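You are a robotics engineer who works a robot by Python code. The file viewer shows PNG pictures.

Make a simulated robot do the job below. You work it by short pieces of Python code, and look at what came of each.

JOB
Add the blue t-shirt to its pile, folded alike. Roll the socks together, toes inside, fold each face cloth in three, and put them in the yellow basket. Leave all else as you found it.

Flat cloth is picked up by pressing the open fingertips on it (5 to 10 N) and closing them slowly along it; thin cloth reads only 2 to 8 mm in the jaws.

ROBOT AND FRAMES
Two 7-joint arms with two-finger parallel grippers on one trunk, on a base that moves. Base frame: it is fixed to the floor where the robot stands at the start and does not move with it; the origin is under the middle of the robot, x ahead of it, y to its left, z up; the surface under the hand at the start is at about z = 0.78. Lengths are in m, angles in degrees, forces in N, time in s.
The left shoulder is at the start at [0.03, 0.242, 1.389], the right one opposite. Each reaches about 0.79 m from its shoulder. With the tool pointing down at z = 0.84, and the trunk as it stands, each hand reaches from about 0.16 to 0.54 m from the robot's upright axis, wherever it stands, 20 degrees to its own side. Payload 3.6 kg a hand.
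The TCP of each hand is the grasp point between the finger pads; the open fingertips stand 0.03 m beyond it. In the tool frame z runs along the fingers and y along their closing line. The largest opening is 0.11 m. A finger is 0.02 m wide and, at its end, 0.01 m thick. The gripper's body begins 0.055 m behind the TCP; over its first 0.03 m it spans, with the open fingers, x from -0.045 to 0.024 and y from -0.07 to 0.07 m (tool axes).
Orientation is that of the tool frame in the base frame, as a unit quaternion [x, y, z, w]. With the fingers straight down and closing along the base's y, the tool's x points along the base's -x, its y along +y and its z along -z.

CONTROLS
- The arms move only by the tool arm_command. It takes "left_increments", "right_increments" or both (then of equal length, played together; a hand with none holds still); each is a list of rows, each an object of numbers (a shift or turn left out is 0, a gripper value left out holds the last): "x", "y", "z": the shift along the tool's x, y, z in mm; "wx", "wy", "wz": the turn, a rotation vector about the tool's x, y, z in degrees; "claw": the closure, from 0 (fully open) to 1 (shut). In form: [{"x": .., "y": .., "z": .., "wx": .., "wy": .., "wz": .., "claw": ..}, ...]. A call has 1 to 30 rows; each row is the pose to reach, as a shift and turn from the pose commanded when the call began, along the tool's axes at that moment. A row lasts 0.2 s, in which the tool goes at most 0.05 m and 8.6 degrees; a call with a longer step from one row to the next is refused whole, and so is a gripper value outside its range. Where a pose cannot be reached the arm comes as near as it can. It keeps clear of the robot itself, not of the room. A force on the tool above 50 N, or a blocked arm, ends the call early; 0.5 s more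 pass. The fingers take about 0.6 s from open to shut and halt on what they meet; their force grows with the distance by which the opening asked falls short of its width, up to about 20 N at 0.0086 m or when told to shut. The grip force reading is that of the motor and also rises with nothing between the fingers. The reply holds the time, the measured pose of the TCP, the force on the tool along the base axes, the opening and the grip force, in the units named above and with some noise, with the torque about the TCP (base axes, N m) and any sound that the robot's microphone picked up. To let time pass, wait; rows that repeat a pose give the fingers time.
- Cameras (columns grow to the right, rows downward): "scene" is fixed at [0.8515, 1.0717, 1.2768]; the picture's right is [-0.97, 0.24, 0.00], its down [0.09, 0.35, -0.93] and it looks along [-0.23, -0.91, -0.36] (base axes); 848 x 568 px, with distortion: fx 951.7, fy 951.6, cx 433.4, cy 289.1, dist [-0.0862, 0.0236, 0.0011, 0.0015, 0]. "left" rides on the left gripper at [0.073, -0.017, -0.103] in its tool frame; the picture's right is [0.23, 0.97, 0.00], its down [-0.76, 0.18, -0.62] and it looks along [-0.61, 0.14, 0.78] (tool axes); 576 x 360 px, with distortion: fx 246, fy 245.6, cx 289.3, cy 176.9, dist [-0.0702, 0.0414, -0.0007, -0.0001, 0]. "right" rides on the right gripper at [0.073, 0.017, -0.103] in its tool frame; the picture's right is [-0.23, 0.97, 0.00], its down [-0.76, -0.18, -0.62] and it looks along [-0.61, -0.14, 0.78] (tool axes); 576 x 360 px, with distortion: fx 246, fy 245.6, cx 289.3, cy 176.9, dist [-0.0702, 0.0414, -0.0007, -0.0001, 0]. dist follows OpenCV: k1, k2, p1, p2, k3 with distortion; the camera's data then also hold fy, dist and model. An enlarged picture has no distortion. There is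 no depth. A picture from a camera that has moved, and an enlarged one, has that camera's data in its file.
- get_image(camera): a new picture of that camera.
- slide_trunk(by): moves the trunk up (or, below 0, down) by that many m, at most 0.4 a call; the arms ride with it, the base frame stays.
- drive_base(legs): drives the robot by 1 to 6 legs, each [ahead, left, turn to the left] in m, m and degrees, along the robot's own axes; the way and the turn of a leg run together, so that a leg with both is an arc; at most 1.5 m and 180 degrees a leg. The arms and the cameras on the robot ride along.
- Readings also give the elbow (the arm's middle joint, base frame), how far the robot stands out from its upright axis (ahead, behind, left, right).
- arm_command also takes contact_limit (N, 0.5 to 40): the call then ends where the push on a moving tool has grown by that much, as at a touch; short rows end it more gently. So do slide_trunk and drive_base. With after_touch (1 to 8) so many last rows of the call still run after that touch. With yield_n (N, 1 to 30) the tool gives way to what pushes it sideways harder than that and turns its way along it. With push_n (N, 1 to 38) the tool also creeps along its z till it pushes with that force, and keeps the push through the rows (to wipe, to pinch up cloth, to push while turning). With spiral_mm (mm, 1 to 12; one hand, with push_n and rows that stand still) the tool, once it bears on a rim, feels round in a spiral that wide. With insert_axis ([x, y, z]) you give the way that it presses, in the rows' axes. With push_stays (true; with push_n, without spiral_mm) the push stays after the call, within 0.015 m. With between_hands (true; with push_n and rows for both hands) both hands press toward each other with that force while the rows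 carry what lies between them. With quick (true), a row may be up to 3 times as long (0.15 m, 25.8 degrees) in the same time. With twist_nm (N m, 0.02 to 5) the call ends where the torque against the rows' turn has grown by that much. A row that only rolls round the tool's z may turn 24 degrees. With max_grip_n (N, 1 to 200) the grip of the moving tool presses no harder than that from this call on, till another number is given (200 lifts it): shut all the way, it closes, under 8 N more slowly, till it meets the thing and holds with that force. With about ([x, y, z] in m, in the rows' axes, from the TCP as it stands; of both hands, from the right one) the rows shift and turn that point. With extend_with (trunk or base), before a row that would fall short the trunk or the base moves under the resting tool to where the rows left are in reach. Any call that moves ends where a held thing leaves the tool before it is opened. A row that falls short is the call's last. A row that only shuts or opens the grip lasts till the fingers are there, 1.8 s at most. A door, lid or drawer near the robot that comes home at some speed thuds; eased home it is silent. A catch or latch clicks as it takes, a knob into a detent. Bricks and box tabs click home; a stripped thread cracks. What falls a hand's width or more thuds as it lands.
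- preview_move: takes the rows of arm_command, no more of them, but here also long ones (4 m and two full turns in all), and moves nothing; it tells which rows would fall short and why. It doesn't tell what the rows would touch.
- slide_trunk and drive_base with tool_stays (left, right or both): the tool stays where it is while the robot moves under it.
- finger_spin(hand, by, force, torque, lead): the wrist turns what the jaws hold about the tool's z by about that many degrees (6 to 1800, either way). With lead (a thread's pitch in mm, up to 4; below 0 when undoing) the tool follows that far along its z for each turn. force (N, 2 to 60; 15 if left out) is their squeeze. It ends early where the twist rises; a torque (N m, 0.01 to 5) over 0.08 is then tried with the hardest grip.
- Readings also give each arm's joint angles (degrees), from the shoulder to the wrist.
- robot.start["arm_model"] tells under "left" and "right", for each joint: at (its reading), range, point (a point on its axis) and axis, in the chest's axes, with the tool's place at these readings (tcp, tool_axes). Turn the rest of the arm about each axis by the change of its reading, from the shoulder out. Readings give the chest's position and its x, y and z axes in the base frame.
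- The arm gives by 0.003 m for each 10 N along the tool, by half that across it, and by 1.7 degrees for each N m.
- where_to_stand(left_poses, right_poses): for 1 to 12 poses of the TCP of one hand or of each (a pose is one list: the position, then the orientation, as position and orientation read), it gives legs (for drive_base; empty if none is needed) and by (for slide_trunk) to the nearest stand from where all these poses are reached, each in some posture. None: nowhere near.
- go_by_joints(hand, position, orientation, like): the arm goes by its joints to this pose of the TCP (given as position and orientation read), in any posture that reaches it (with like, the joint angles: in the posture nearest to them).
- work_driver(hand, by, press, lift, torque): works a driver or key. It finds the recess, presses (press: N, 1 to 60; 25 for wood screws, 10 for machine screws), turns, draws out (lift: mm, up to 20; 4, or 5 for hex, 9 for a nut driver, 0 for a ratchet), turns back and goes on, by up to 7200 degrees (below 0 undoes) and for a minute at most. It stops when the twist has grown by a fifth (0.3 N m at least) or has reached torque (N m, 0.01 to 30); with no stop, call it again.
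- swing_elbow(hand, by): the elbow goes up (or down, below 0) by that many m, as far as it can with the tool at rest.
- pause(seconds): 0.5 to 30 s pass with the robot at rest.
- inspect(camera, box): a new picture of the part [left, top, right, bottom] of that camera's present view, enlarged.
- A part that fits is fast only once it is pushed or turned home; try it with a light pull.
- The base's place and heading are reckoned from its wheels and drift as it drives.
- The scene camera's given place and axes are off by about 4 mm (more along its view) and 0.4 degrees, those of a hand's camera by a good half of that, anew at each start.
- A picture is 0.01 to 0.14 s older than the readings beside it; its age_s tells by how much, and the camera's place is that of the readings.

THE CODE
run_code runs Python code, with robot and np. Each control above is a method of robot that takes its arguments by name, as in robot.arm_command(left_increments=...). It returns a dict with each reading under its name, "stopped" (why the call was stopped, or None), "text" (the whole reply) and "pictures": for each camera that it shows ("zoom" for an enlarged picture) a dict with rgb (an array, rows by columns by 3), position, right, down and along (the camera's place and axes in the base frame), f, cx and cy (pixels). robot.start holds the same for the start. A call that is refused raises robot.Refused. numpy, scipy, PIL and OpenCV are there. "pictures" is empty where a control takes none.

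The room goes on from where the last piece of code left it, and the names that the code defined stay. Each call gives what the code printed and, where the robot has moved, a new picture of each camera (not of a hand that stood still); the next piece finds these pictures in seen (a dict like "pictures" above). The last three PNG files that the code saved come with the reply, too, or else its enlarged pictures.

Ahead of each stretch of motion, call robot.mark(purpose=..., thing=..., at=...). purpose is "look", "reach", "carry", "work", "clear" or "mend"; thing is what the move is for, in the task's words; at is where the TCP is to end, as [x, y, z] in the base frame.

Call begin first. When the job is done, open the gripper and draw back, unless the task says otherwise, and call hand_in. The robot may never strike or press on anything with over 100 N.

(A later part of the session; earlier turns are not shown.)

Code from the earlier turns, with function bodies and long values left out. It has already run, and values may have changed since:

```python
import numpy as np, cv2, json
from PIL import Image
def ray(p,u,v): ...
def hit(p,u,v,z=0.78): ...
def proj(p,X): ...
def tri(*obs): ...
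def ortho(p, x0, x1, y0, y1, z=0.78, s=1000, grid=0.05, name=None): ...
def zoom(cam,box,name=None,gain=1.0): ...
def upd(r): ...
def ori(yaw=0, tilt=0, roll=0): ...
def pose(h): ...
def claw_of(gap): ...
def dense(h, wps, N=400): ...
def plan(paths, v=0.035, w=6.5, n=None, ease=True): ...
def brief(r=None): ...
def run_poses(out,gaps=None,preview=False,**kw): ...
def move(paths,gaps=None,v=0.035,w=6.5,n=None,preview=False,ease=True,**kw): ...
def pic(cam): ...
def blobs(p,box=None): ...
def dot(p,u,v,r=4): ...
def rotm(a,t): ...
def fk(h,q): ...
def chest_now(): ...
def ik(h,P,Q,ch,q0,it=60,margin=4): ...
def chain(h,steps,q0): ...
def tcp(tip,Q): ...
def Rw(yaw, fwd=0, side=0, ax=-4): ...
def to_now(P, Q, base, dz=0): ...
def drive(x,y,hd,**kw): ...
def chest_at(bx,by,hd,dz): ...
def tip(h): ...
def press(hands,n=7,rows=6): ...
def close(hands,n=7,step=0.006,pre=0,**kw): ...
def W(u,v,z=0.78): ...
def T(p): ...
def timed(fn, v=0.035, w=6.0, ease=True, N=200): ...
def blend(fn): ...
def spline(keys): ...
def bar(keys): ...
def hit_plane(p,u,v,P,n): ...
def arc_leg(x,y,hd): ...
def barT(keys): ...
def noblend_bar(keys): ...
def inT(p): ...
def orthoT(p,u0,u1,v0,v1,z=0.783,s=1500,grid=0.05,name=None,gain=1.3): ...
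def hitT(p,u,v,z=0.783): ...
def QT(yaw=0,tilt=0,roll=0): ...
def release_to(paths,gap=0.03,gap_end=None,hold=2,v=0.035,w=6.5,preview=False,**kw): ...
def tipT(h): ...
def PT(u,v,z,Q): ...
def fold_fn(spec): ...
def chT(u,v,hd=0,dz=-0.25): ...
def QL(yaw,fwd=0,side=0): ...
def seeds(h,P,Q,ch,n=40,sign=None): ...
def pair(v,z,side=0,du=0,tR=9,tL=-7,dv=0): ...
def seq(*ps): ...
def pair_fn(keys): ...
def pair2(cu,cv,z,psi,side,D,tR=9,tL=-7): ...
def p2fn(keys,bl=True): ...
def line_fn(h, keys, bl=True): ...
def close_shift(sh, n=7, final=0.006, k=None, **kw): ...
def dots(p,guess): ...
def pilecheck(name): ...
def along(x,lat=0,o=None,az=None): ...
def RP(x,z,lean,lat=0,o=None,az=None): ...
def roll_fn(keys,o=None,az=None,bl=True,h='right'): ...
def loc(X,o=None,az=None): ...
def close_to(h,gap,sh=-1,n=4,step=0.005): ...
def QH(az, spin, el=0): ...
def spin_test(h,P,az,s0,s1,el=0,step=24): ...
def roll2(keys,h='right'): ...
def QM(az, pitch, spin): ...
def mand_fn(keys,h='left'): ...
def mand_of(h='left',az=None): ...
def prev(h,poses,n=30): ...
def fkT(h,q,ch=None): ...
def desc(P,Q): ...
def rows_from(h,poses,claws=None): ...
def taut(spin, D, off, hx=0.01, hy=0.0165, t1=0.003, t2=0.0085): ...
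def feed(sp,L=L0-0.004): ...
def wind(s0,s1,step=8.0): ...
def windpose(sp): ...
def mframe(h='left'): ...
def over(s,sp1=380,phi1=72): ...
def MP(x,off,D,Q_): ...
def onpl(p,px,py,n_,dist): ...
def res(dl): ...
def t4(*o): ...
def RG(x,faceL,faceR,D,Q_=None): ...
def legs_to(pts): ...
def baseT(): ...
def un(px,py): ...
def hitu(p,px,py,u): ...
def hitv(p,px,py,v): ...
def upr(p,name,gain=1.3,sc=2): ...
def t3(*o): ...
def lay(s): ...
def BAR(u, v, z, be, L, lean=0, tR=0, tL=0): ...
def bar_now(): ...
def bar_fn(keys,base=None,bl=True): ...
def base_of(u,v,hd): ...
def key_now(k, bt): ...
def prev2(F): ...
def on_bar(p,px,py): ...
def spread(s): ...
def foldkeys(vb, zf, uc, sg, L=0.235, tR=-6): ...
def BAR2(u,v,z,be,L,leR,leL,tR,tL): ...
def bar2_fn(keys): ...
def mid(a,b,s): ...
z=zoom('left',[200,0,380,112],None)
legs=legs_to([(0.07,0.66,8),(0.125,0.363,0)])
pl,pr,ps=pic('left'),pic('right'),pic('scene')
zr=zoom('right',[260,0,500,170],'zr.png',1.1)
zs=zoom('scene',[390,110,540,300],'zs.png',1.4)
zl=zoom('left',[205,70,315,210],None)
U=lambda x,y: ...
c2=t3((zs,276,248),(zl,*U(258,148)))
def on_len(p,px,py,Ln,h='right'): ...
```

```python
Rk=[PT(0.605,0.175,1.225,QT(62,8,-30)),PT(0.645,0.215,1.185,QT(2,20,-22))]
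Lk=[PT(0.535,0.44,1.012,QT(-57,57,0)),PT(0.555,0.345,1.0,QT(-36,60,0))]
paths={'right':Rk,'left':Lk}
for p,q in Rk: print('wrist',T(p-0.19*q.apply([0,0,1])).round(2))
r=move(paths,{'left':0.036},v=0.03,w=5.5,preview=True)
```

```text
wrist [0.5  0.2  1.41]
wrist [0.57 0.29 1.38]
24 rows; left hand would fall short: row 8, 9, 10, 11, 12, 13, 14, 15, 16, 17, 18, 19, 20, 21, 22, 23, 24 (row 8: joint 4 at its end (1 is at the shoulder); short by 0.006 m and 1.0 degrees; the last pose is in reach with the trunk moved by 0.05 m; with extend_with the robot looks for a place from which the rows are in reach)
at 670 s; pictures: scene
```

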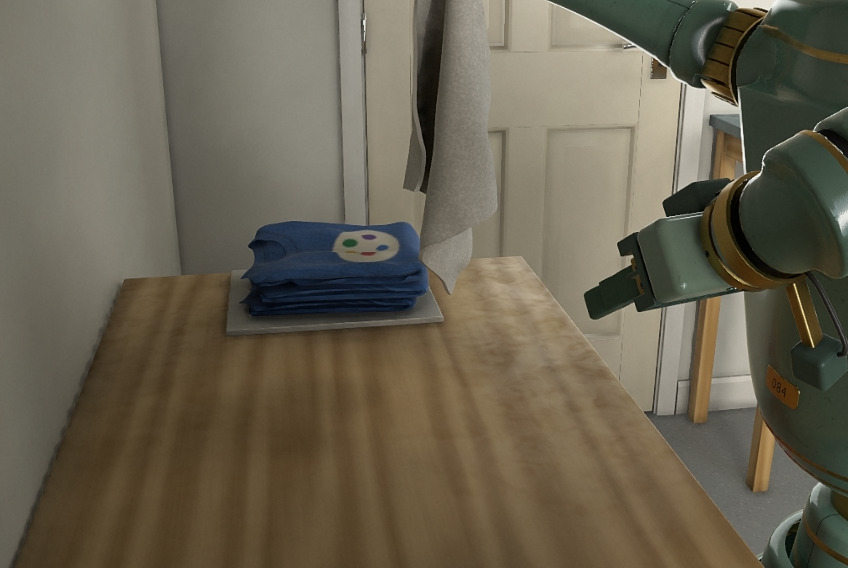

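```python
Rk=[PT(0.615,0.165,1.225,QT(60,9,-30)),PT(0.66,0.195,1.188,QT(-2,22,-22))]
Lk=[PT(0.575,0.43,1.012,QT(-60,56,0)),PT(0.595,0.315,1.005,QT(-39,58,0))]
paths={'right':Rk,'left':Lk}
for p,q in Rk: print('wrist',T(p-0.19*q.apply([0,0,1])).round(2))
r=move(paths,{'left':0.036},v=0.03,w=5.5,preview=True)
if 'every row' in r['text']:
    robot.mark(purpose='reach',thing='grey face cloth (side corner)',at=list(map(float,Lk[-1][0])))
    move(paths,{'left':0.036},v=0.03,w=5.5); brief(); print(tipT('right'),tipT('left'))
    import time; time.sleep(2.0)
    pl=pic('left'); upr(pl,'ul.png',1.1); zs=zoom('scene',[230,0,520,380],'zs.png',1.4)
```

```text
wrist [0.5  0.19 1.41]
wrist [0.59 0.28 1.38]
24 rows; every row is in reach
left [0.5999 0.2842 1.0209] z_ax [ 0.61 -0.58 -0.53] y_ax [0.69 0.72 0.  ] F [-0.9, -0.4, 0.3] gap 0.0372 gf 0.1 elb [0.541, 0.6641, 1.0309]
right [0.6639 0.1547 1.213 ] z_ax [ 0.31 -0.41 -0.86] y_ax [ 0.24  0.91 -0.35] F [0.5, -0.2, -0.4] gap 0.004 gf 20.2 elb [0.4178, 0.014, 1.3599]
t 677.6 base [0.146, 0.349, -4.9] chest [0.218, 0.338, 1.1382] stopped None
[0.6598 0.1947 1.1873] [0.5955 0.3144 1.0049]
at 681 s; pictures: scene, right, left, ul.png, zs.png
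```

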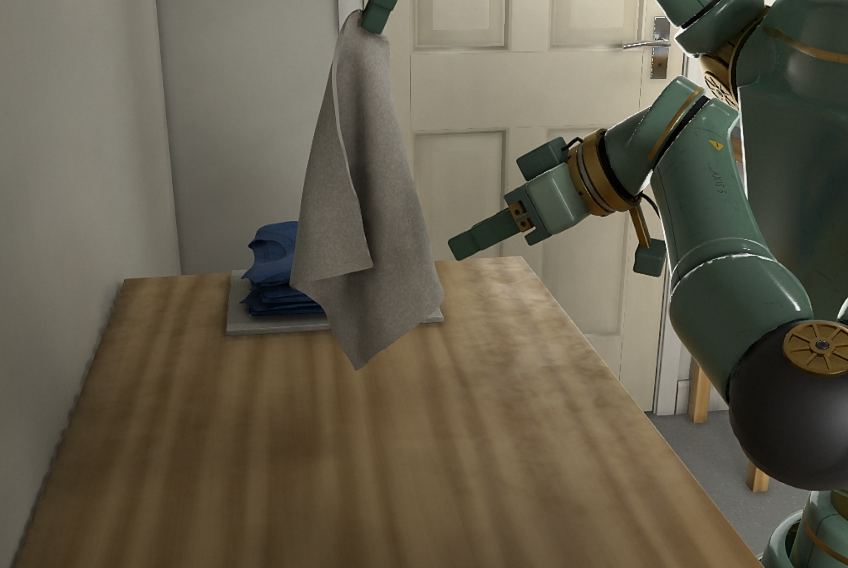

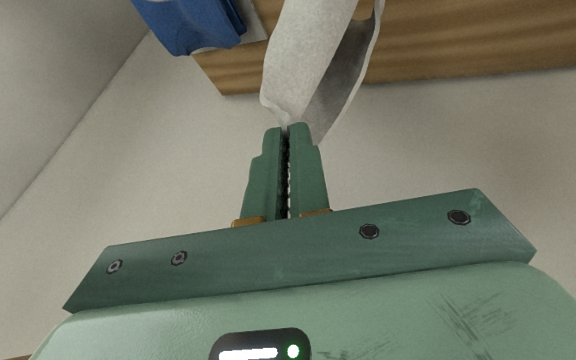

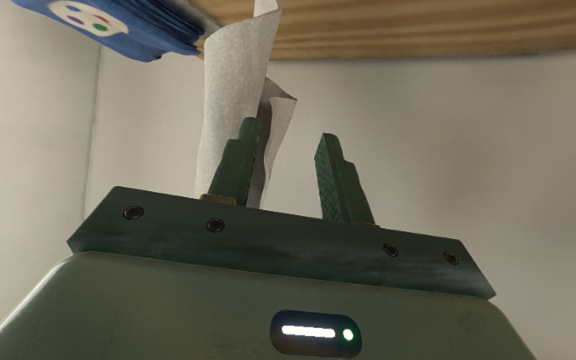

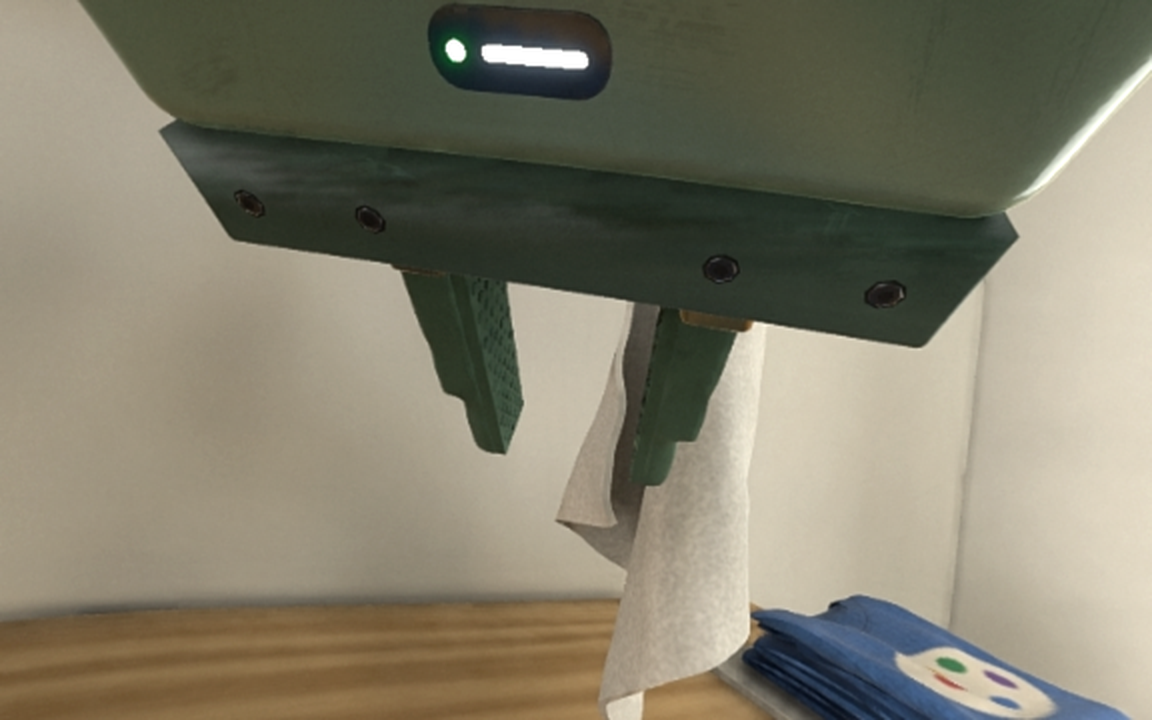

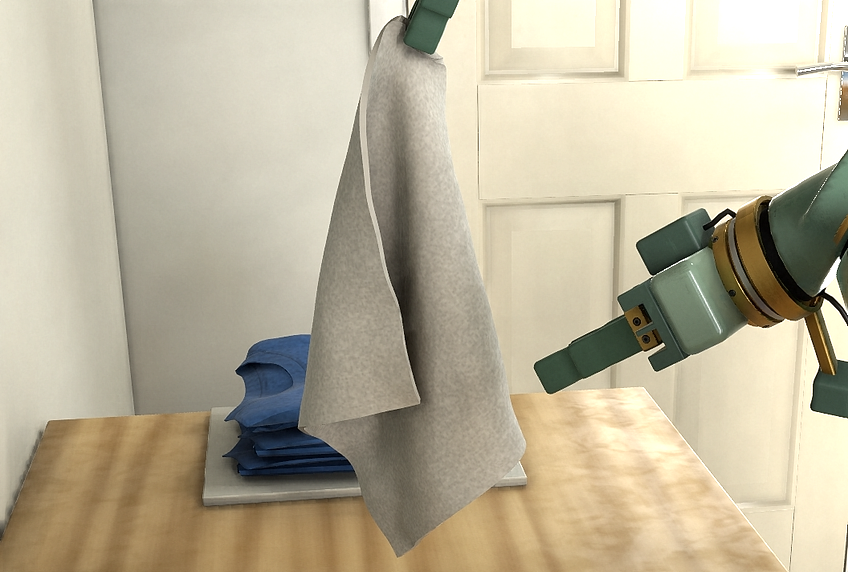

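```python
V=lambda x,y:(575-(x-0.5)/2,359-(y-0.5)/2)
print('corner');c1=t3((zs,420,404),(pl,*V(614,526)))
print('bend');b1=t3((zs,299,429),(pl,*V(557,521)))
print('edge');t3((zs,399,305),(pl,*V(613,440)))
print('near roll bottom');t3((zs,526,450),(pl,*V(750,635)))
print('az',np.degrees(np.arctan2(*(b1-c1)[[1,0]])))
time.sleep(1.0)
zl=zoom('left',[215,40,345,170],None); upr(zl,'zl.png',1.1,1); zs2=zoom('scene',[230,0,520,380],'zs.png',1.4)
```

```text
corner
[0.675 0.229 0.956] rel [ 0.016  0.034 -0.231] 0.0035
bend
[0.758 0.211 0.936] rel [ 0.098  0.017 -0.251] 0.0032
edge
[0.689 0.225 1.012] rel [ 0.029  0.031 -0.175] 0.0093
near roll bottom
[0.6   0.212 0.923] rel [-0.06   0.017 -0.264] 0.0145
az -12.004517670474534
at 683 s; pictures: zl.png, zs.png
```

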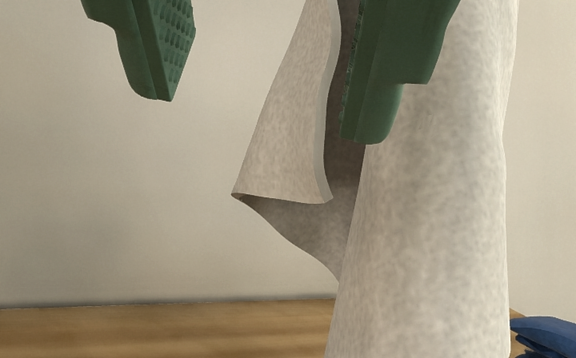

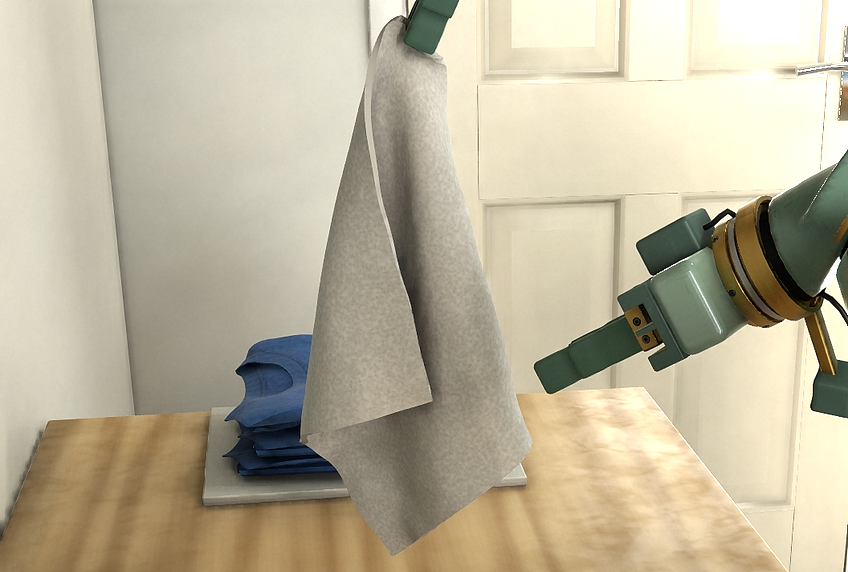

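```python
ims=[]
for i in range(6):
    time.sleep(0.35); z=zoom('left',[235,65,325,125],None); ims.append(cv2.resize(z['rgb'][::-1,::-1],(384,239)))
    if i==5: zlast=z
Image.fromarray(np.vstack([np.hstack(ims[:3]),np.hstack(ims[3:])])).save('seq.png')
upr(zlast,'zl.png',1.1,1); zs2=zoom('scene',[270,160,460,330],'zs.png',1.4)
```

```text
at 683 s; pictures: seq.png, zl.png, zs.png
```

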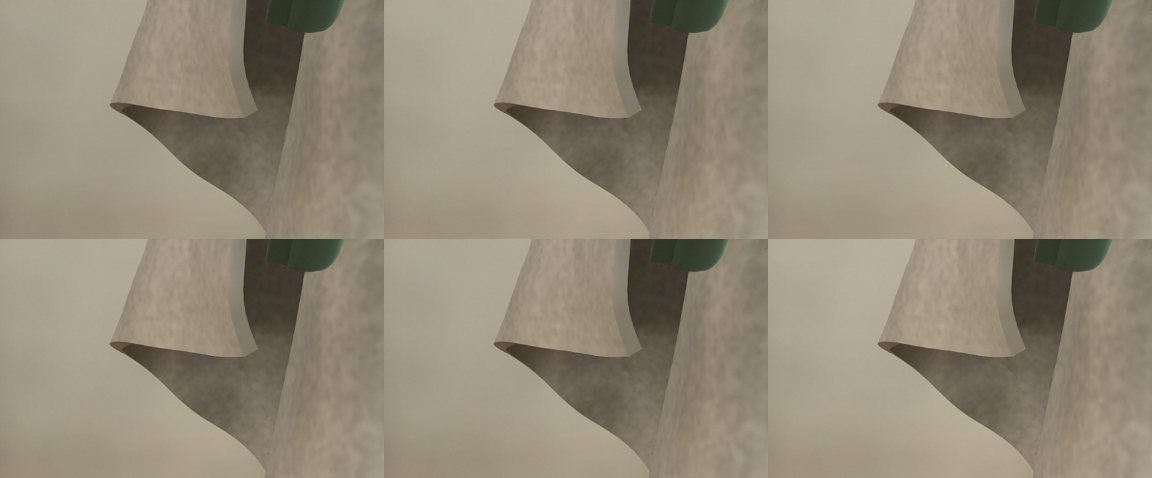

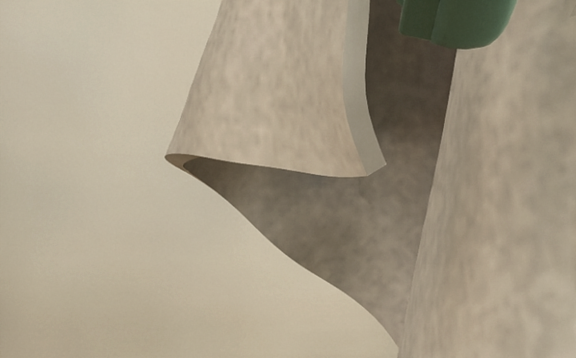

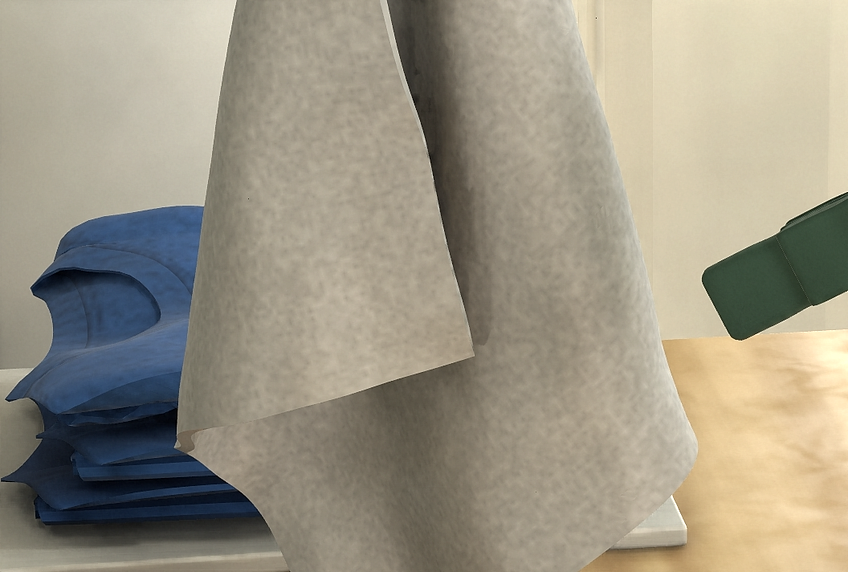

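```python
c1=t3((zs2,473,356),(zlast,*U(376,171))); b1=t3((zs2,177,445),(zlast,*U(166,157)))
tg=c1+np.array([0.019,-0.002,0.008])
print(tg)
Lk=[PT(tg[0]-0.05,tg[1]+0.032,tg[2]+0.016,QT(-30,62,0)),PT(*tg,QT(-24,64,0))]
r=move({'left':Lk},{'left':0.036},v=0.02,w=4,preview=True)
if 'every row' in r['text']:
    robot.mark(purpose='reach',thing='grey face cloth (side corner)',at=list(map(float,Lk[-1][0])))
    move({'left':Lk},{'left':0.036},v=0.02,w=4); brief(); print(tipT('left'))
    zl=zoom('left',[190,60,390,220],None); upr(zl,'zl.png',1.2,1); zs2=zoom('scene',[270,160,460,330],'zs.png',1.4)
```

```text
[0.667 0.231 0.958] rel [ 0.007  0.036 -0.229] 0.0033
[0.757 0.218 0.933] rel [ 0.097  0.024 -0.254] 0.0057
[0.6863 0.2288 0.9663]
9 rows; every row is in reach
left [0.6784 0.1877 0.9802] z_ax [ 0.79 -0.43 -0.44] y_ax [ 0.47  0.88 -0.  ] F [-0.9, -0.3, 0.5] gap 0.0372 gf 0.1 elb [0.5421, 0.5519, 1.0052]
right [0.6646 0.1549 1.2134] z_ax [ 0.31 -0.41 -0.86] y_ax [ 0.24  0.91 -0.35] F [0.6, -0.5, -0.3] gap 0.004 gf 19.6 elb [0.4178, 0.014, 1.3599]
t 684.8 base [0.146, 0.349, -4.9] chest [0.218, 0.3379, 1.1381] stopped None
[0.6862 0.2294 0.9671]
at 686 s; pictures: scene, left, zl.png, zs.png
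```

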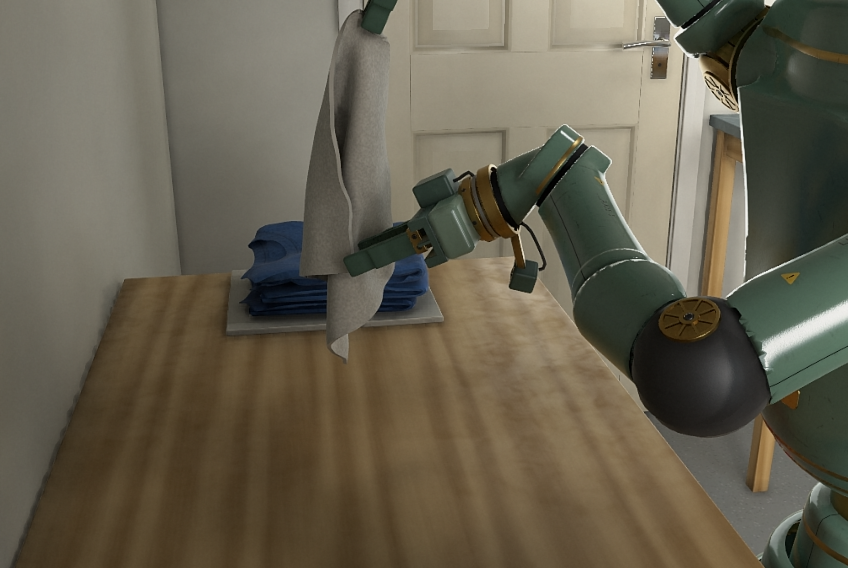

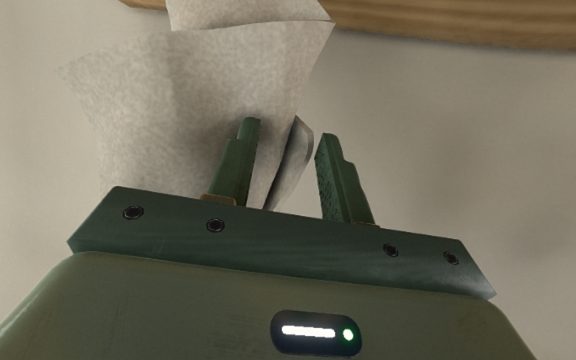

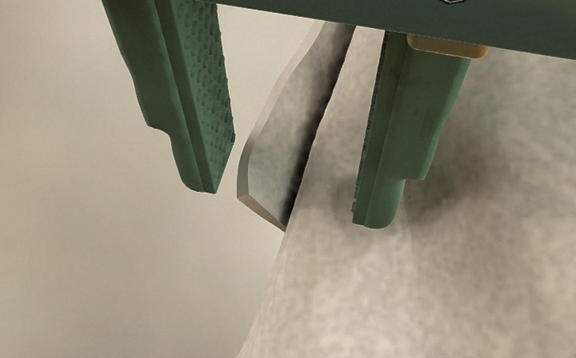

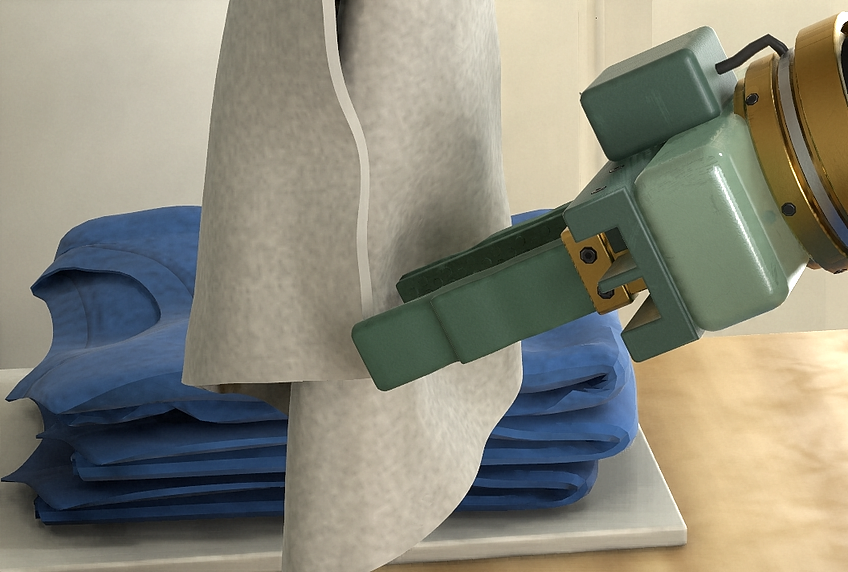

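```python
time.sleep(1.0)
zl=zoom('left',[190,60,390,220],None); upr(zl,'zl.png',1.2,1); zs2=zoom('scene',[270,160,460,330],'zs.png',1.4)
pr=pic('right'); Image.fromarray(pr['rgb']).save('r.png')
```

```text
at 691 s; pictures: zl.png, zs.png, r.png
```

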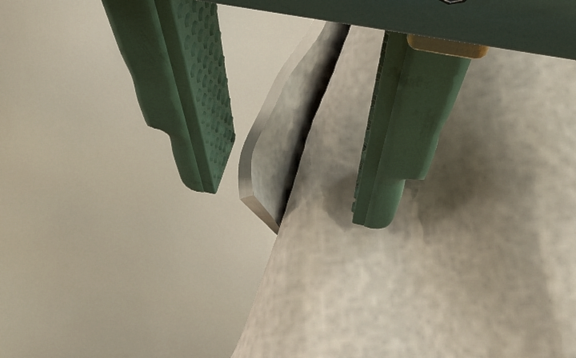

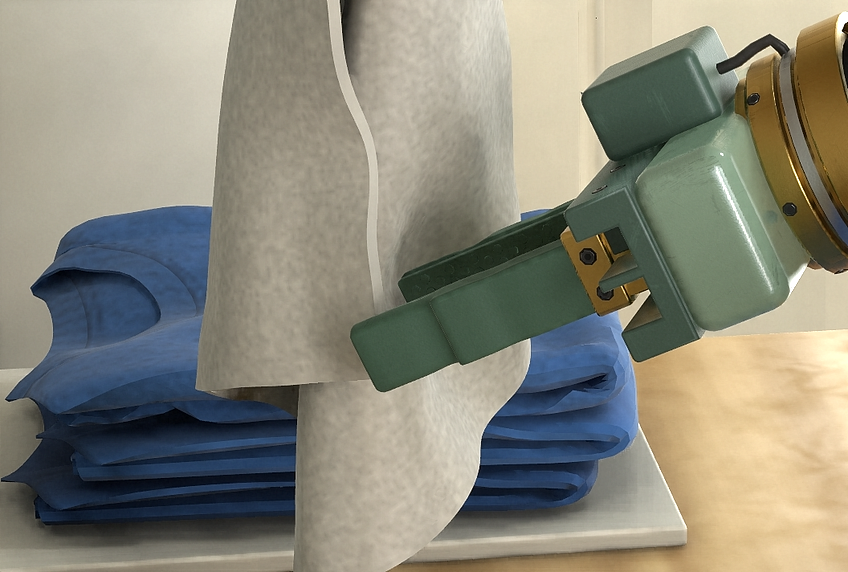

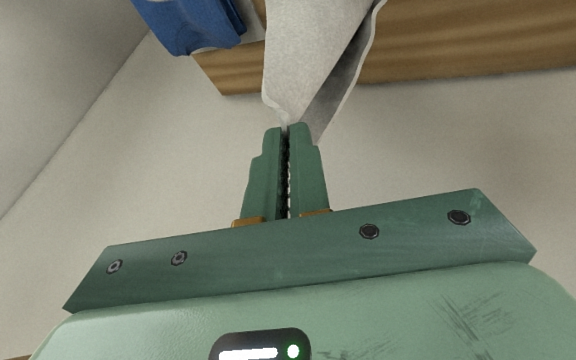

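```python
def tool(X,h='left'):
    p,q=pose(h); return (q.inv().apply(W(*X)-p)*1000).round(1)
c=t3((zs2,388,379),(zl,*U(245,200))); print(tool(c))
e=t3((zs2,374,230),(zl,*U(290,70))); print(tool(e))
print('tips in scene',proj(zs2,pose('left')[0]+pose('left')[1].apply([0,0.024,0.03])),proj(zs2,pose('left')[0]+pose('left')[1].apply([0,-0.024,0.03])))
```

```text
[0.694 0.24  0.956] rel [ 0.033  0.045 -0.232] 0.0033
[ 8.9 12.9 37.2]
[0.696 0.234 0.998] rel [ 0.035  0.039 -0.189] 0.0011
[-31.1   8.   22.6]
tips in scene [[383.5239 345.5456]] [[433.7016 294.8017]]
at 691 s; pictures: none, as the robot has not moved
```

```python
rows=[{'y':7.5*a,'z':1.0*a,'claw':claw_of(0.0372+(0.02-0.0372)*a)} for a in (0.33,0.67,1,1)]
r=upd(robot.arm_command(left_increments=rows)); time.sleep(2.5); brief(); print(tipT('left'))
zl=zoom('left',[190,60,390,220],None); upr(zl,'zl.png',1.2,1); zs2=zoom('scene',[270,160,460,330],'zs.png',1.4)
```

```text
left [0.6836 0.1938 0.9797] z_ax [ 0.79 -0.43 -0.44] y_ax [ 0.47  0.88 -0.  ] F [-1.0, -0.4, 0.5] gap 0.0192 gf 0.1 elb [0.542, 0.5581, 1.0051]
right [0.6647 0.1551 1.2134] z_ax [ 0.31 -0.41 -0.86] y_ax [ 0.24  0.91 -0.35] F [0.6, -0.4, -0.3] gap 0.004 gf 20.1 elb [0.4178, 0.014, 1.3599]
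t 691.5 base [0.146, 0.349, -4.9] chest [0.218, 0.3382, 1.1381] stopped None
[0.691  0.2359 0.9666]
at 694 s; pictures: scene, left, zl.png, zs.png
```

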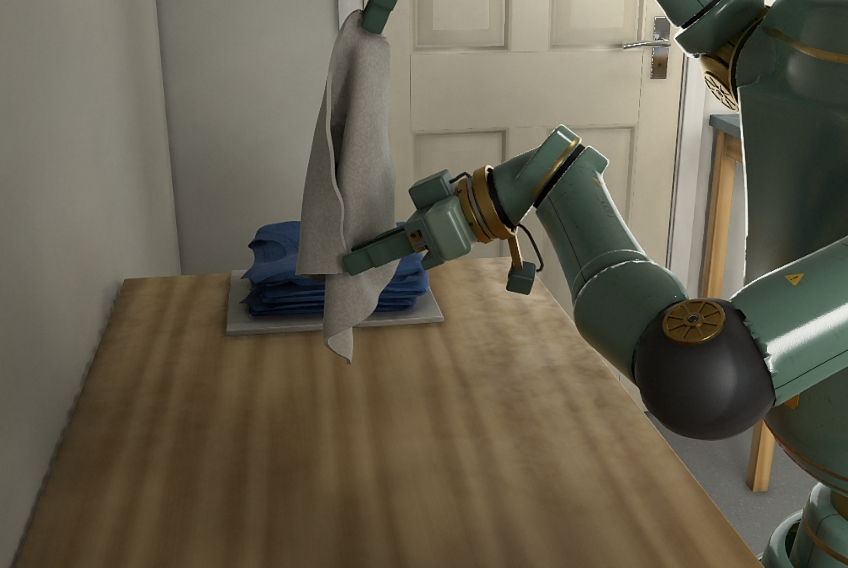

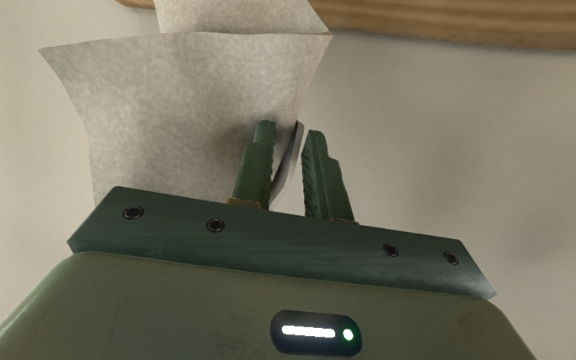

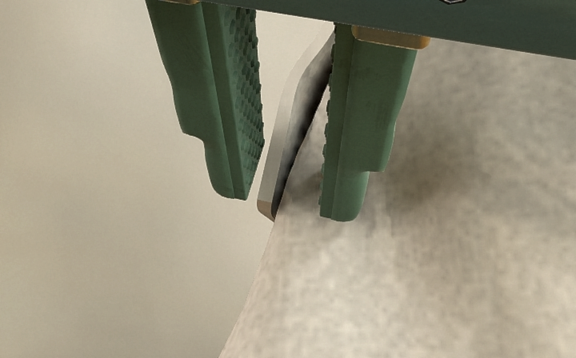

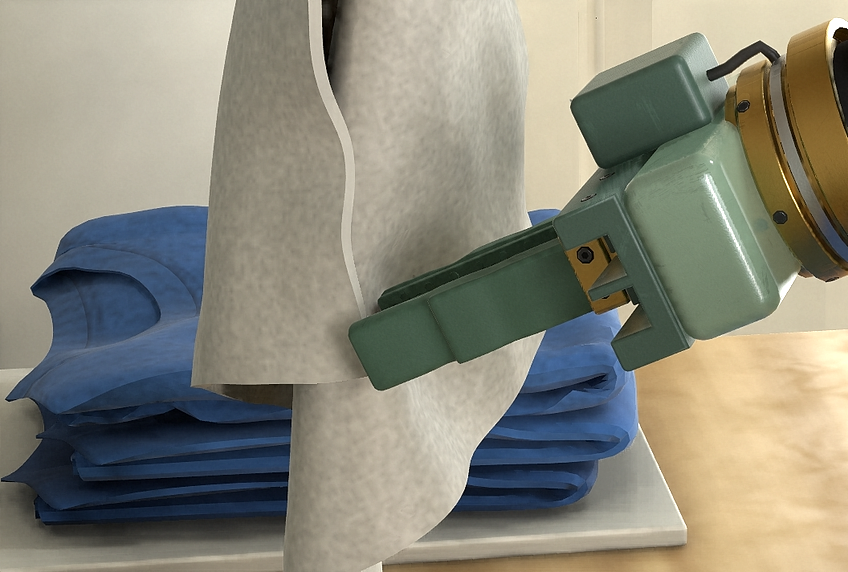

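```python
Lk=[PT(0.665,0.252,0.972,QT(-33,64,0)),PT(0.645,0.264,0.975,QT(-46,64,0))]
r=move({'left':Lk},None,v=0.018,w=4,preview=True)
if 'every row' in r['text']:
    robot.mark(purpose='mend',thing='grey face cloth (line up with its side corner)',at=list(map(float,Lk[-1][0])))
    move({'left':Lk},None,v=0.018,w=4); time.sleep(3.0); brief(); print(tipT('left'))
    zl=zoom('left',[190,40,390,200],None); upr(zl,'zl.png',1.2,1); zs2=zoom('scene',[270,160,460,330],'zs.png',1.4)
```

```text
8 rows; every row is in reach
left [0.6459 0.2337 0.9877] z_ax [ 0.57 -0.69 -0.44] y_ax [0.77 0.64 0.  ] F [-0.6, -0.5, -0.1] gap 0.0192 gf 0.1 elb [0.5438, 0.652, 1.031]
right [0.6647 0.1549 1.2134] z_ax [ 0.31 -0.41 -0.86] y_ax [ 0.24  0.91 -0.35] F [0.4, -0.6, -0.3] gap 0.004 gf 19.7 elb [0.4178, 0.014, 1.3599]
t 696.2 base [0.146, 0.349, -4.9] chest [0.2179, 0.338, 1.1384] stopped None
[0.6443 0.2643 0.9746]
at 700 s; pictures: scene, left, zl.png, zs.png
```

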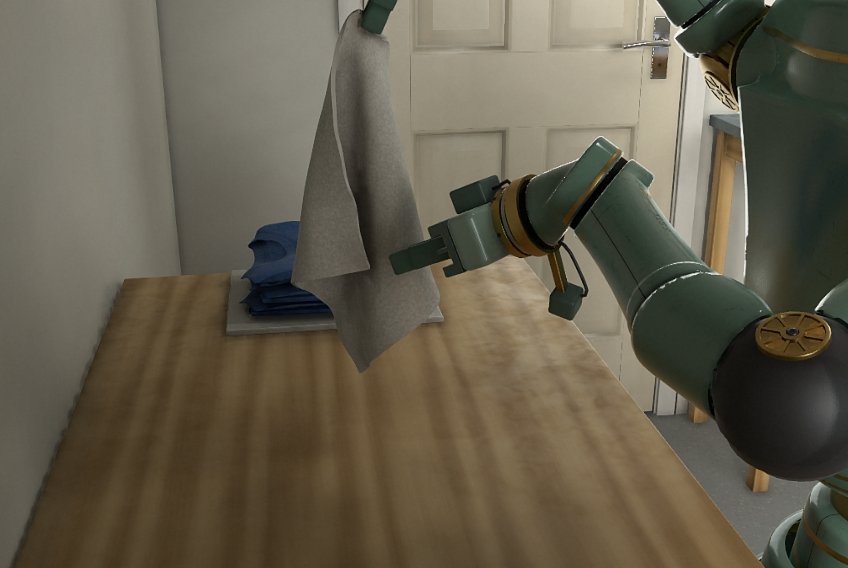

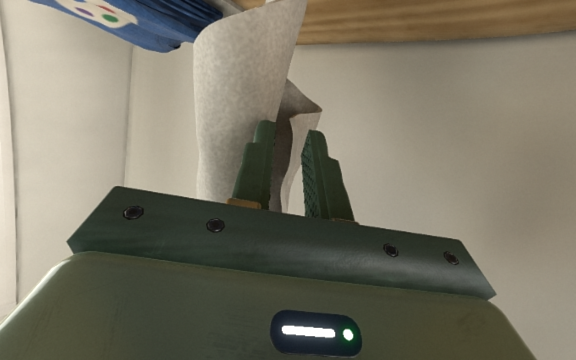

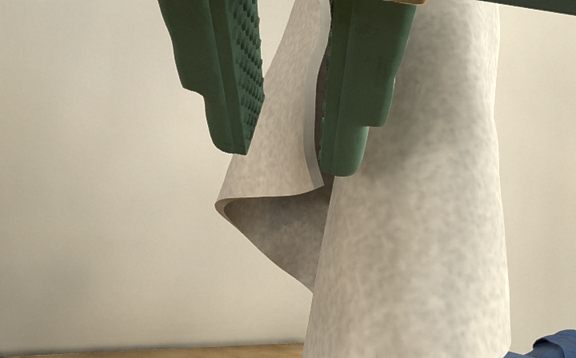

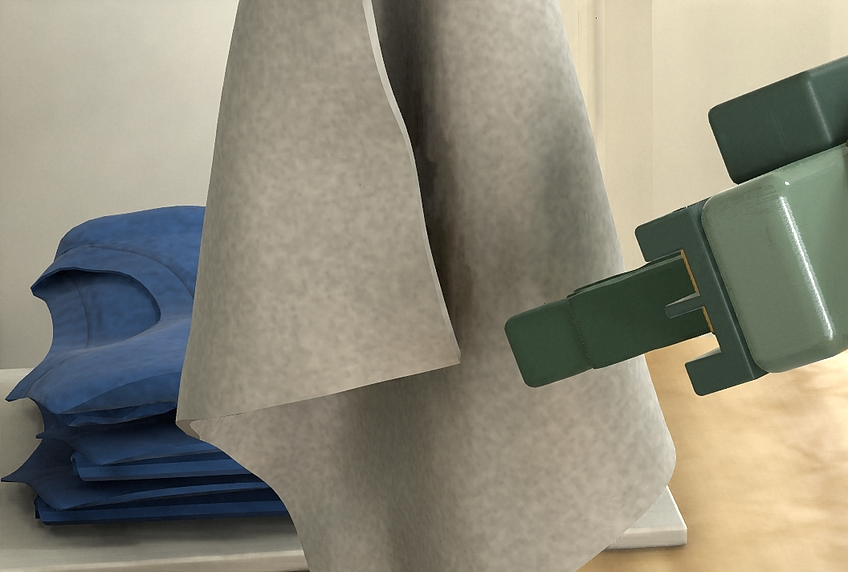

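```python
time.sleep(1.0)
zl=zoom('left',[190,40,390,200],None); upr(zl,'zl.png',1.2,1); zs2=zoom('scene',[270,160,460,330],'zs.png',1.4)
print(T(np.array(zl['position'])),zl['f'])
print('tips in scene',proj(zs2,pose('left')[0]+pose('left')[1].apply([0,0.0146,0.03])))
for nm,X in [('inner pad',[0.01,-0.0096,0.03]),('outer pad',[0.01,0.0096,0.03])]:
    q=proj(zl,pose('left')[0]+pose('left')[1].apply(X))[0]; print(nm,U(*q))
```

```text
[0.5285 0.361  0.9668] 537.9
tips in scene [[532.2202 338.6322]]
inner pad (np.float64(318.39500837219094), np.float64(174.8415601794884))
outer pad (np.float64(248.23571842497626), np.float64(159.92060579416756))
at 704 s; pictures: zl.png, zs.png
```

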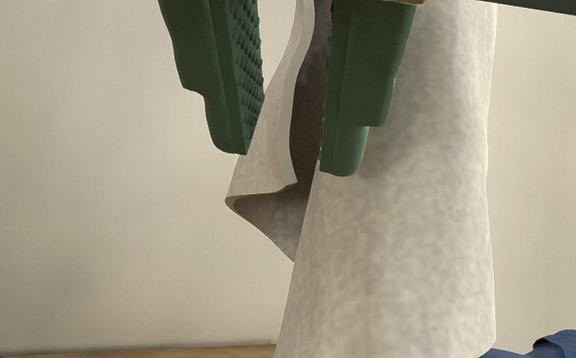

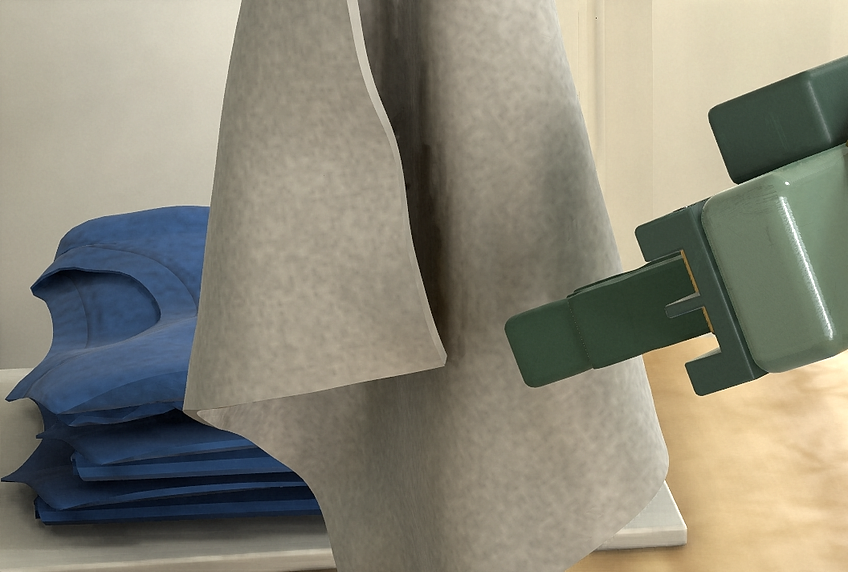

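```python
for sp,lp in [((460,362),(317,187)),((445,365),(291,185))]:
    c=t3((zs2,sp[0]+17,sp[1]-13),(zl,*U(*lp))); print(tool(c))
for sp,lp in [((432,260),(306,125)),((412,260),(284,125))]:
    c=t3((zs2,sp[0]+17,sp[1]-13),(zl,*U(*lp))); print(tool(c))
p,q=pose('left')
for lp in [(333,177),(317,170),(326,120)]:
    o,d=ray(zl,*U(*lp)); o=q.inv().apply(o-p); d=q.inv().apply(d)
    print(lp,[((o+d*(z-o[2])/d[2])*1000).round(1) for z in (0.05,0.07,0.09,0.11)])
```

```text
[0.666 0.232 0.959] rel [ 0.005  0.037 -0.228] 0.002
[-3.  -7.2 71. ]
[0.671 0.238 0.959] rel [ 0.011  0.043 -0.228] 0.0006
[-2.9  1.1 70.5]
[0.675 0.231 0.985] rel [ 0.014  0.036 -0.202] 0.0042
[-29.6  -1.2  66.2]
[0.682 0.235 0.985] rel [ 0.021  0.04  -0.202] 0.0058
[-30.4   6.3  67.8]
(333, 177) [array([  0.2, -13. ,  50. ]), array([ -9.4, -12.6,  70. ]), array([-18.9, -12.1,  90. ]), array([-28.5, -11.7, 110. ])]
(317, 170) [array([-1. , -7.8, 50. ]), array([-10.7,  -6.7,  70. ]), array([-20.4,  -5.6,  90. ]), array([-30.1,  -4.5, 110. ])]
(326, 120) [array([-19. ,  -7.3,  50. ]), array([-31.1,  -6.1,  70. ]), array([-43.2,  -4.9,  90. ]), array([-55.3,  -3.7, 110. ])]
at 704 s; pictures: none, as the robot has not moved
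```

```python
zr=zoom('right',[240,0,440,160],'zr.png',1.3); zs3=zoom('scene',[270,0,460,300],'zs.png',1.5); zl=zoom('left',[230,60,350,215],None); upr(zl,'zl.png',1.3,1)
print(T(np.array(zr['position'])))
```

```text
[0.551  0.264  1.2669]
at 704 s; pictures: zr.png, zs.png, zl.png
```

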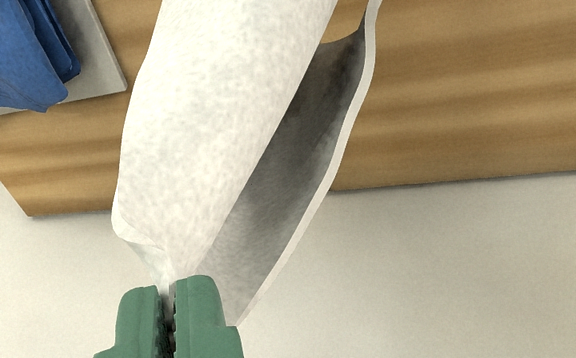

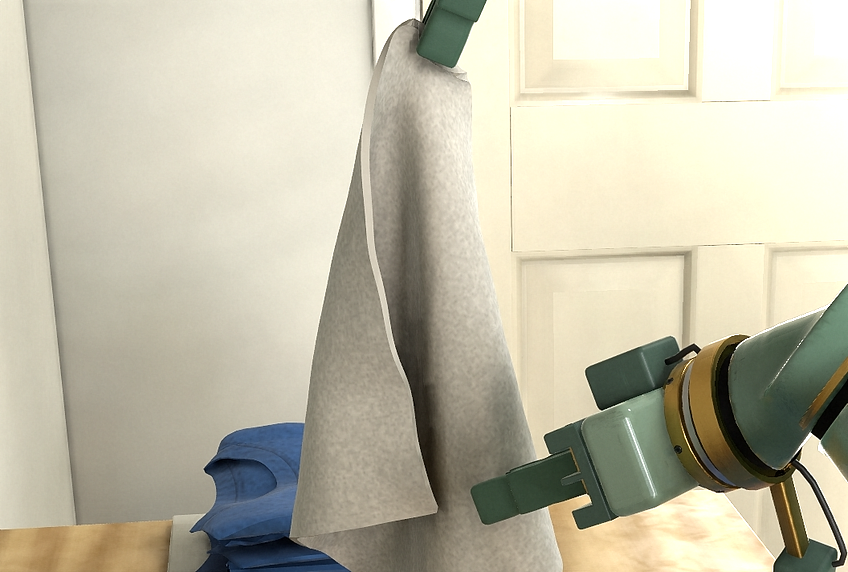

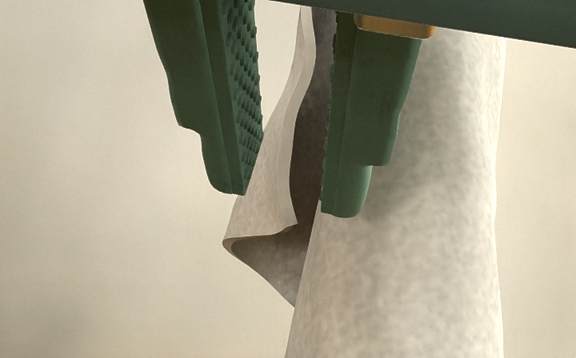

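```python
off=np.array([17,-13])*zs3['f']/zs2['f']
edge_r=[(376,0),(369,30),(369,70),(348,120),(328,185),(290,250),(245,315)]
edge_s=np.array([(437,510),(424,470),(414,420),(408,385),(395,350),(385,300),(372,250),(366,180),(366,130),(378,70)],float)+off
# dense scene polyline; nearest ray pairs
ts=np.linspace(0,len(edge_s)-1,200); dn=np.c_[np.interp(ts,range(len(edge_s)),edge_s[:,0]),np.interp(ts,range(len(edge_s)),edge_s[:,1])]
for e in edge_r:
    best=min((tri((zr,*e),(zs3,*s)) for s in dn),key=lambda a:a[1][0]); print('edge',e,T(best[0]).round(3),round(best[1][0],4),tool(T(best[0])))
for px in [(338,0),(320,42),(290,100),(255,165),(220,230)]:
    print('roll',px,[hitu(zr,*px,u).round(3).tolist() for u in (0.645,0.66,0.675)])
```

```text
edge (376, 0) [0.683 0.23  1.016] 0.0001 [-60.    3.8  57.9]
edge (369, 30) [0.685 0.228 1.031] 0.0001 [-74.2   4.9  54.3]
edge (369, 70) [0.691 0.23  1.049] 0.0002 [-91.8   9.8  48.6]
edge (348, 120) [0.694 0.224 1.072] 0.0 [-115.1    8.6   44.7]
edge (328, 185) [0.7  0.22 1.1 ] 0.0 [-143.8    9.5   38.6]
edge (290, 250) [0.701 0.21  1.131] 0.0 [-174.6    3.6   32.2]
edge (245, 315) [0.697 0.2   1.162] 0.0 [-205.1   -5.7   22.4]
roll (338, 0) [[0.645, 0.228, 1.082], [0.66, 0.222, 1.053], [0.675, 0.216, 1.023]]
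roll (320, 42) [[0.645, 0.225, 1.102], [0.66, 0.219, 1.076], [0.675, 0.213, 1.049]]
roll (290, 100) [[0.645, 0.221, 1.126], [0.66, 0.214, 1.104], [0.675, 0.207, 1.081]]
roll (255, 165) [[0.645, 0.215, 1.151], [0.66, 0.208, 1.132], [0.675, 0.2, 1.114]]
roll (220, 230) [[0.645, 0.211, 1.173], [0.66, 0.202, 1.158], [0.675, 0.193, 1.143]]
at 704 s; pictures: none, as the robot has not moved
```

```python
Q=QT(-46,64,0)
Lk=[PT(0.6605,0.259,1.022,Q),PT(0.686,0.235,1.045,Q),PT(0.701,0.219,1.035,Q),PT(0.693,0.221,1.0,Q),PT(0.687,0.223,0.968,Q)]
r=move({'left':Lk},None,v=0.016,w=4,preview=True)
if 'every row' in r['text']:
    robot.mark(purpose='reach',thing='grey face cloth (along its edge to the side corner)',at=list(map(float,Lk[-1][0])))
    move({'left':Lk},None,v=0.016,w=4); brief(); print(tipT('left'))
    zl=zoom('left',[190,60,390,220],None); upr(zl,'zl.png',1.2,1); zs2=zoom('scene',[270,160,460,330],'zs.png',1.4)
```

```text
14 rows; every row is in reach
left [0.6855 0.1888 0.9809] z_ax [ 0.57 -0.69 -0.44] y_ax [ 0.77  0.64 -0.  ] F [-0.6, -0.6, 0.0] gap 0.0192 gf 0.1 elb [0.5531, 0.6081, 1.0351]
right [0.6647 0.155  1.2135] z_ax [ 0.31 -0.41 -0.86] y_ax [ 0.24  0.91 -0.35] F [0.7, -0.4, -0.4] gap 0.004 gf 19.9 elb [0.418, 0.0139, 1.3587]
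t 707.1 base [0.146, 0.349, -4.9] chest [0.2181, 0.3381, 1.1379] stopped None
[0.6873 0.2226 0.9678]
at 708 s; pictures: scene, left, zl.png, zs.png
```

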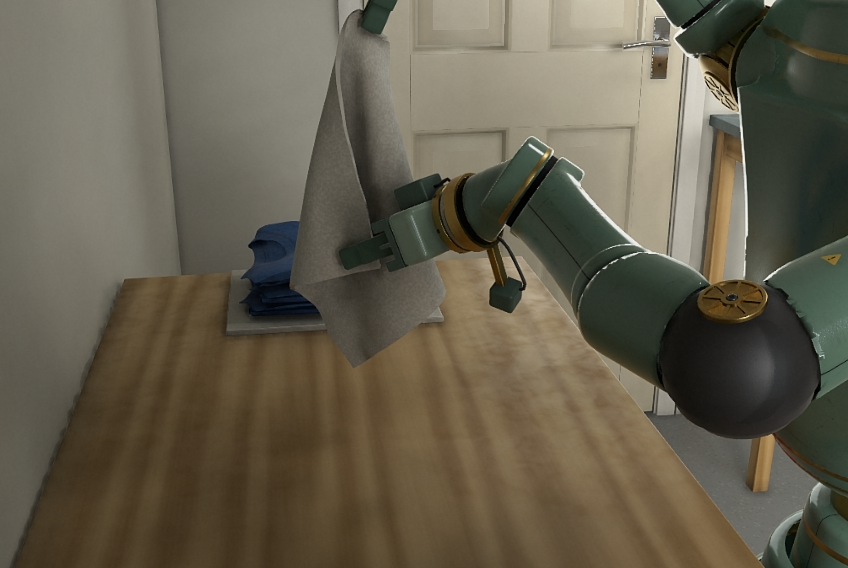

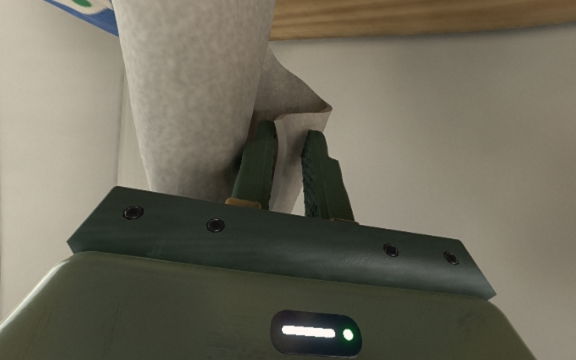

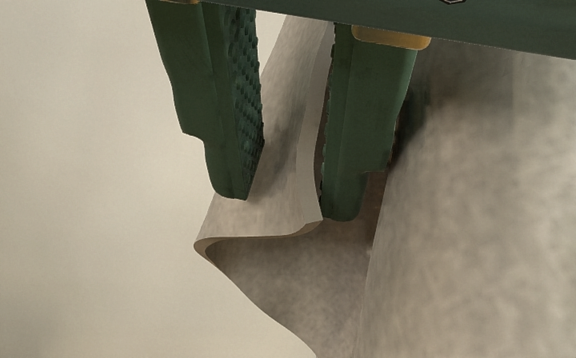

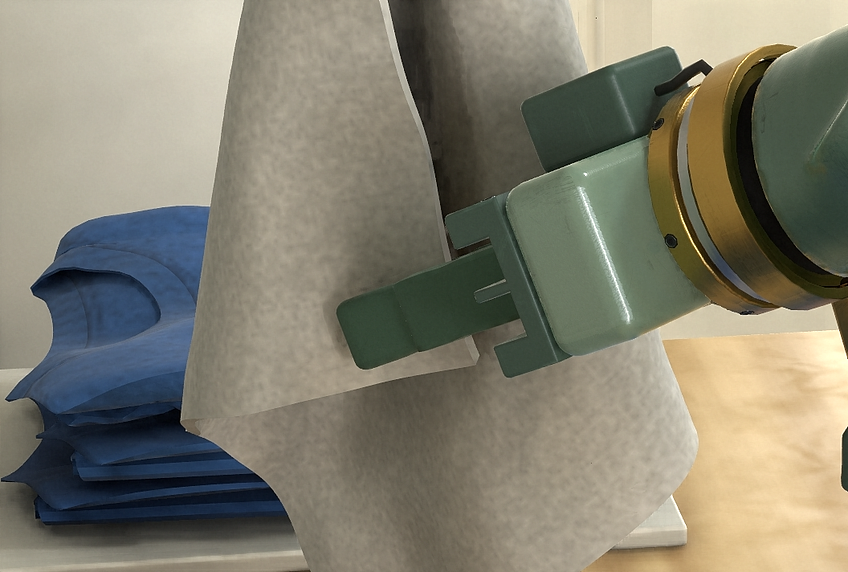

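```python
rows=[{'z':-4,'x':1,'claw':claw_of(0.017)},{'z':-8,'x':2,'claw':claw_of(0.013)},{'z':-8,'x':2,'claw':claw_of(0.008)},{'z':-8,'x':2,'claw':1.0},{'z':-8,'x':2,'claw':1.0},{'z':-8,'x':2,'claw':1.0}]
r=upd(robot.arm_command(left_increments=rows)); brief(); print(tipT('left'),tipT('right'),np.linalg.norm(tipT('left')-tipT('right')))
zl=zoom('left',[190,60,390,220],None); upr(zl,'zl.png',1.2,1); zs2=zoom('scene',[270,0,460,330],'zs.png',1.4)
```

```text
left [0.6807 0.1955 0.9831] z_ax [ 0.57 -0.69 -0.44] y_ax [ 0.77  0.64 -0.01] F [-0.8, -0.5, 0.1] gap 0.0034 gf 13.2 elb [0.5531, 0.6151, 1.0352]
right [0.6647 0.155  1.2134] z_ax [ 0.31 -0.41 -0.86] y_ax [ 0.24  0.91 -0.35] F [0.8, -0.3, -0.4] gap 0.004 gf 20.2 elb [0.418, 0.0139, 1.3587]
t 715.3 base [0.146, 0.349, -4.9] chest [0.2181, 0.3381, 1.1379] stopped None
[0.682  0.2289 0.97  ] [0.6606 0.195  1.1877] 0.22135116444467134
at 716 s; pictures: scene, left, zl.png, zs.png
```

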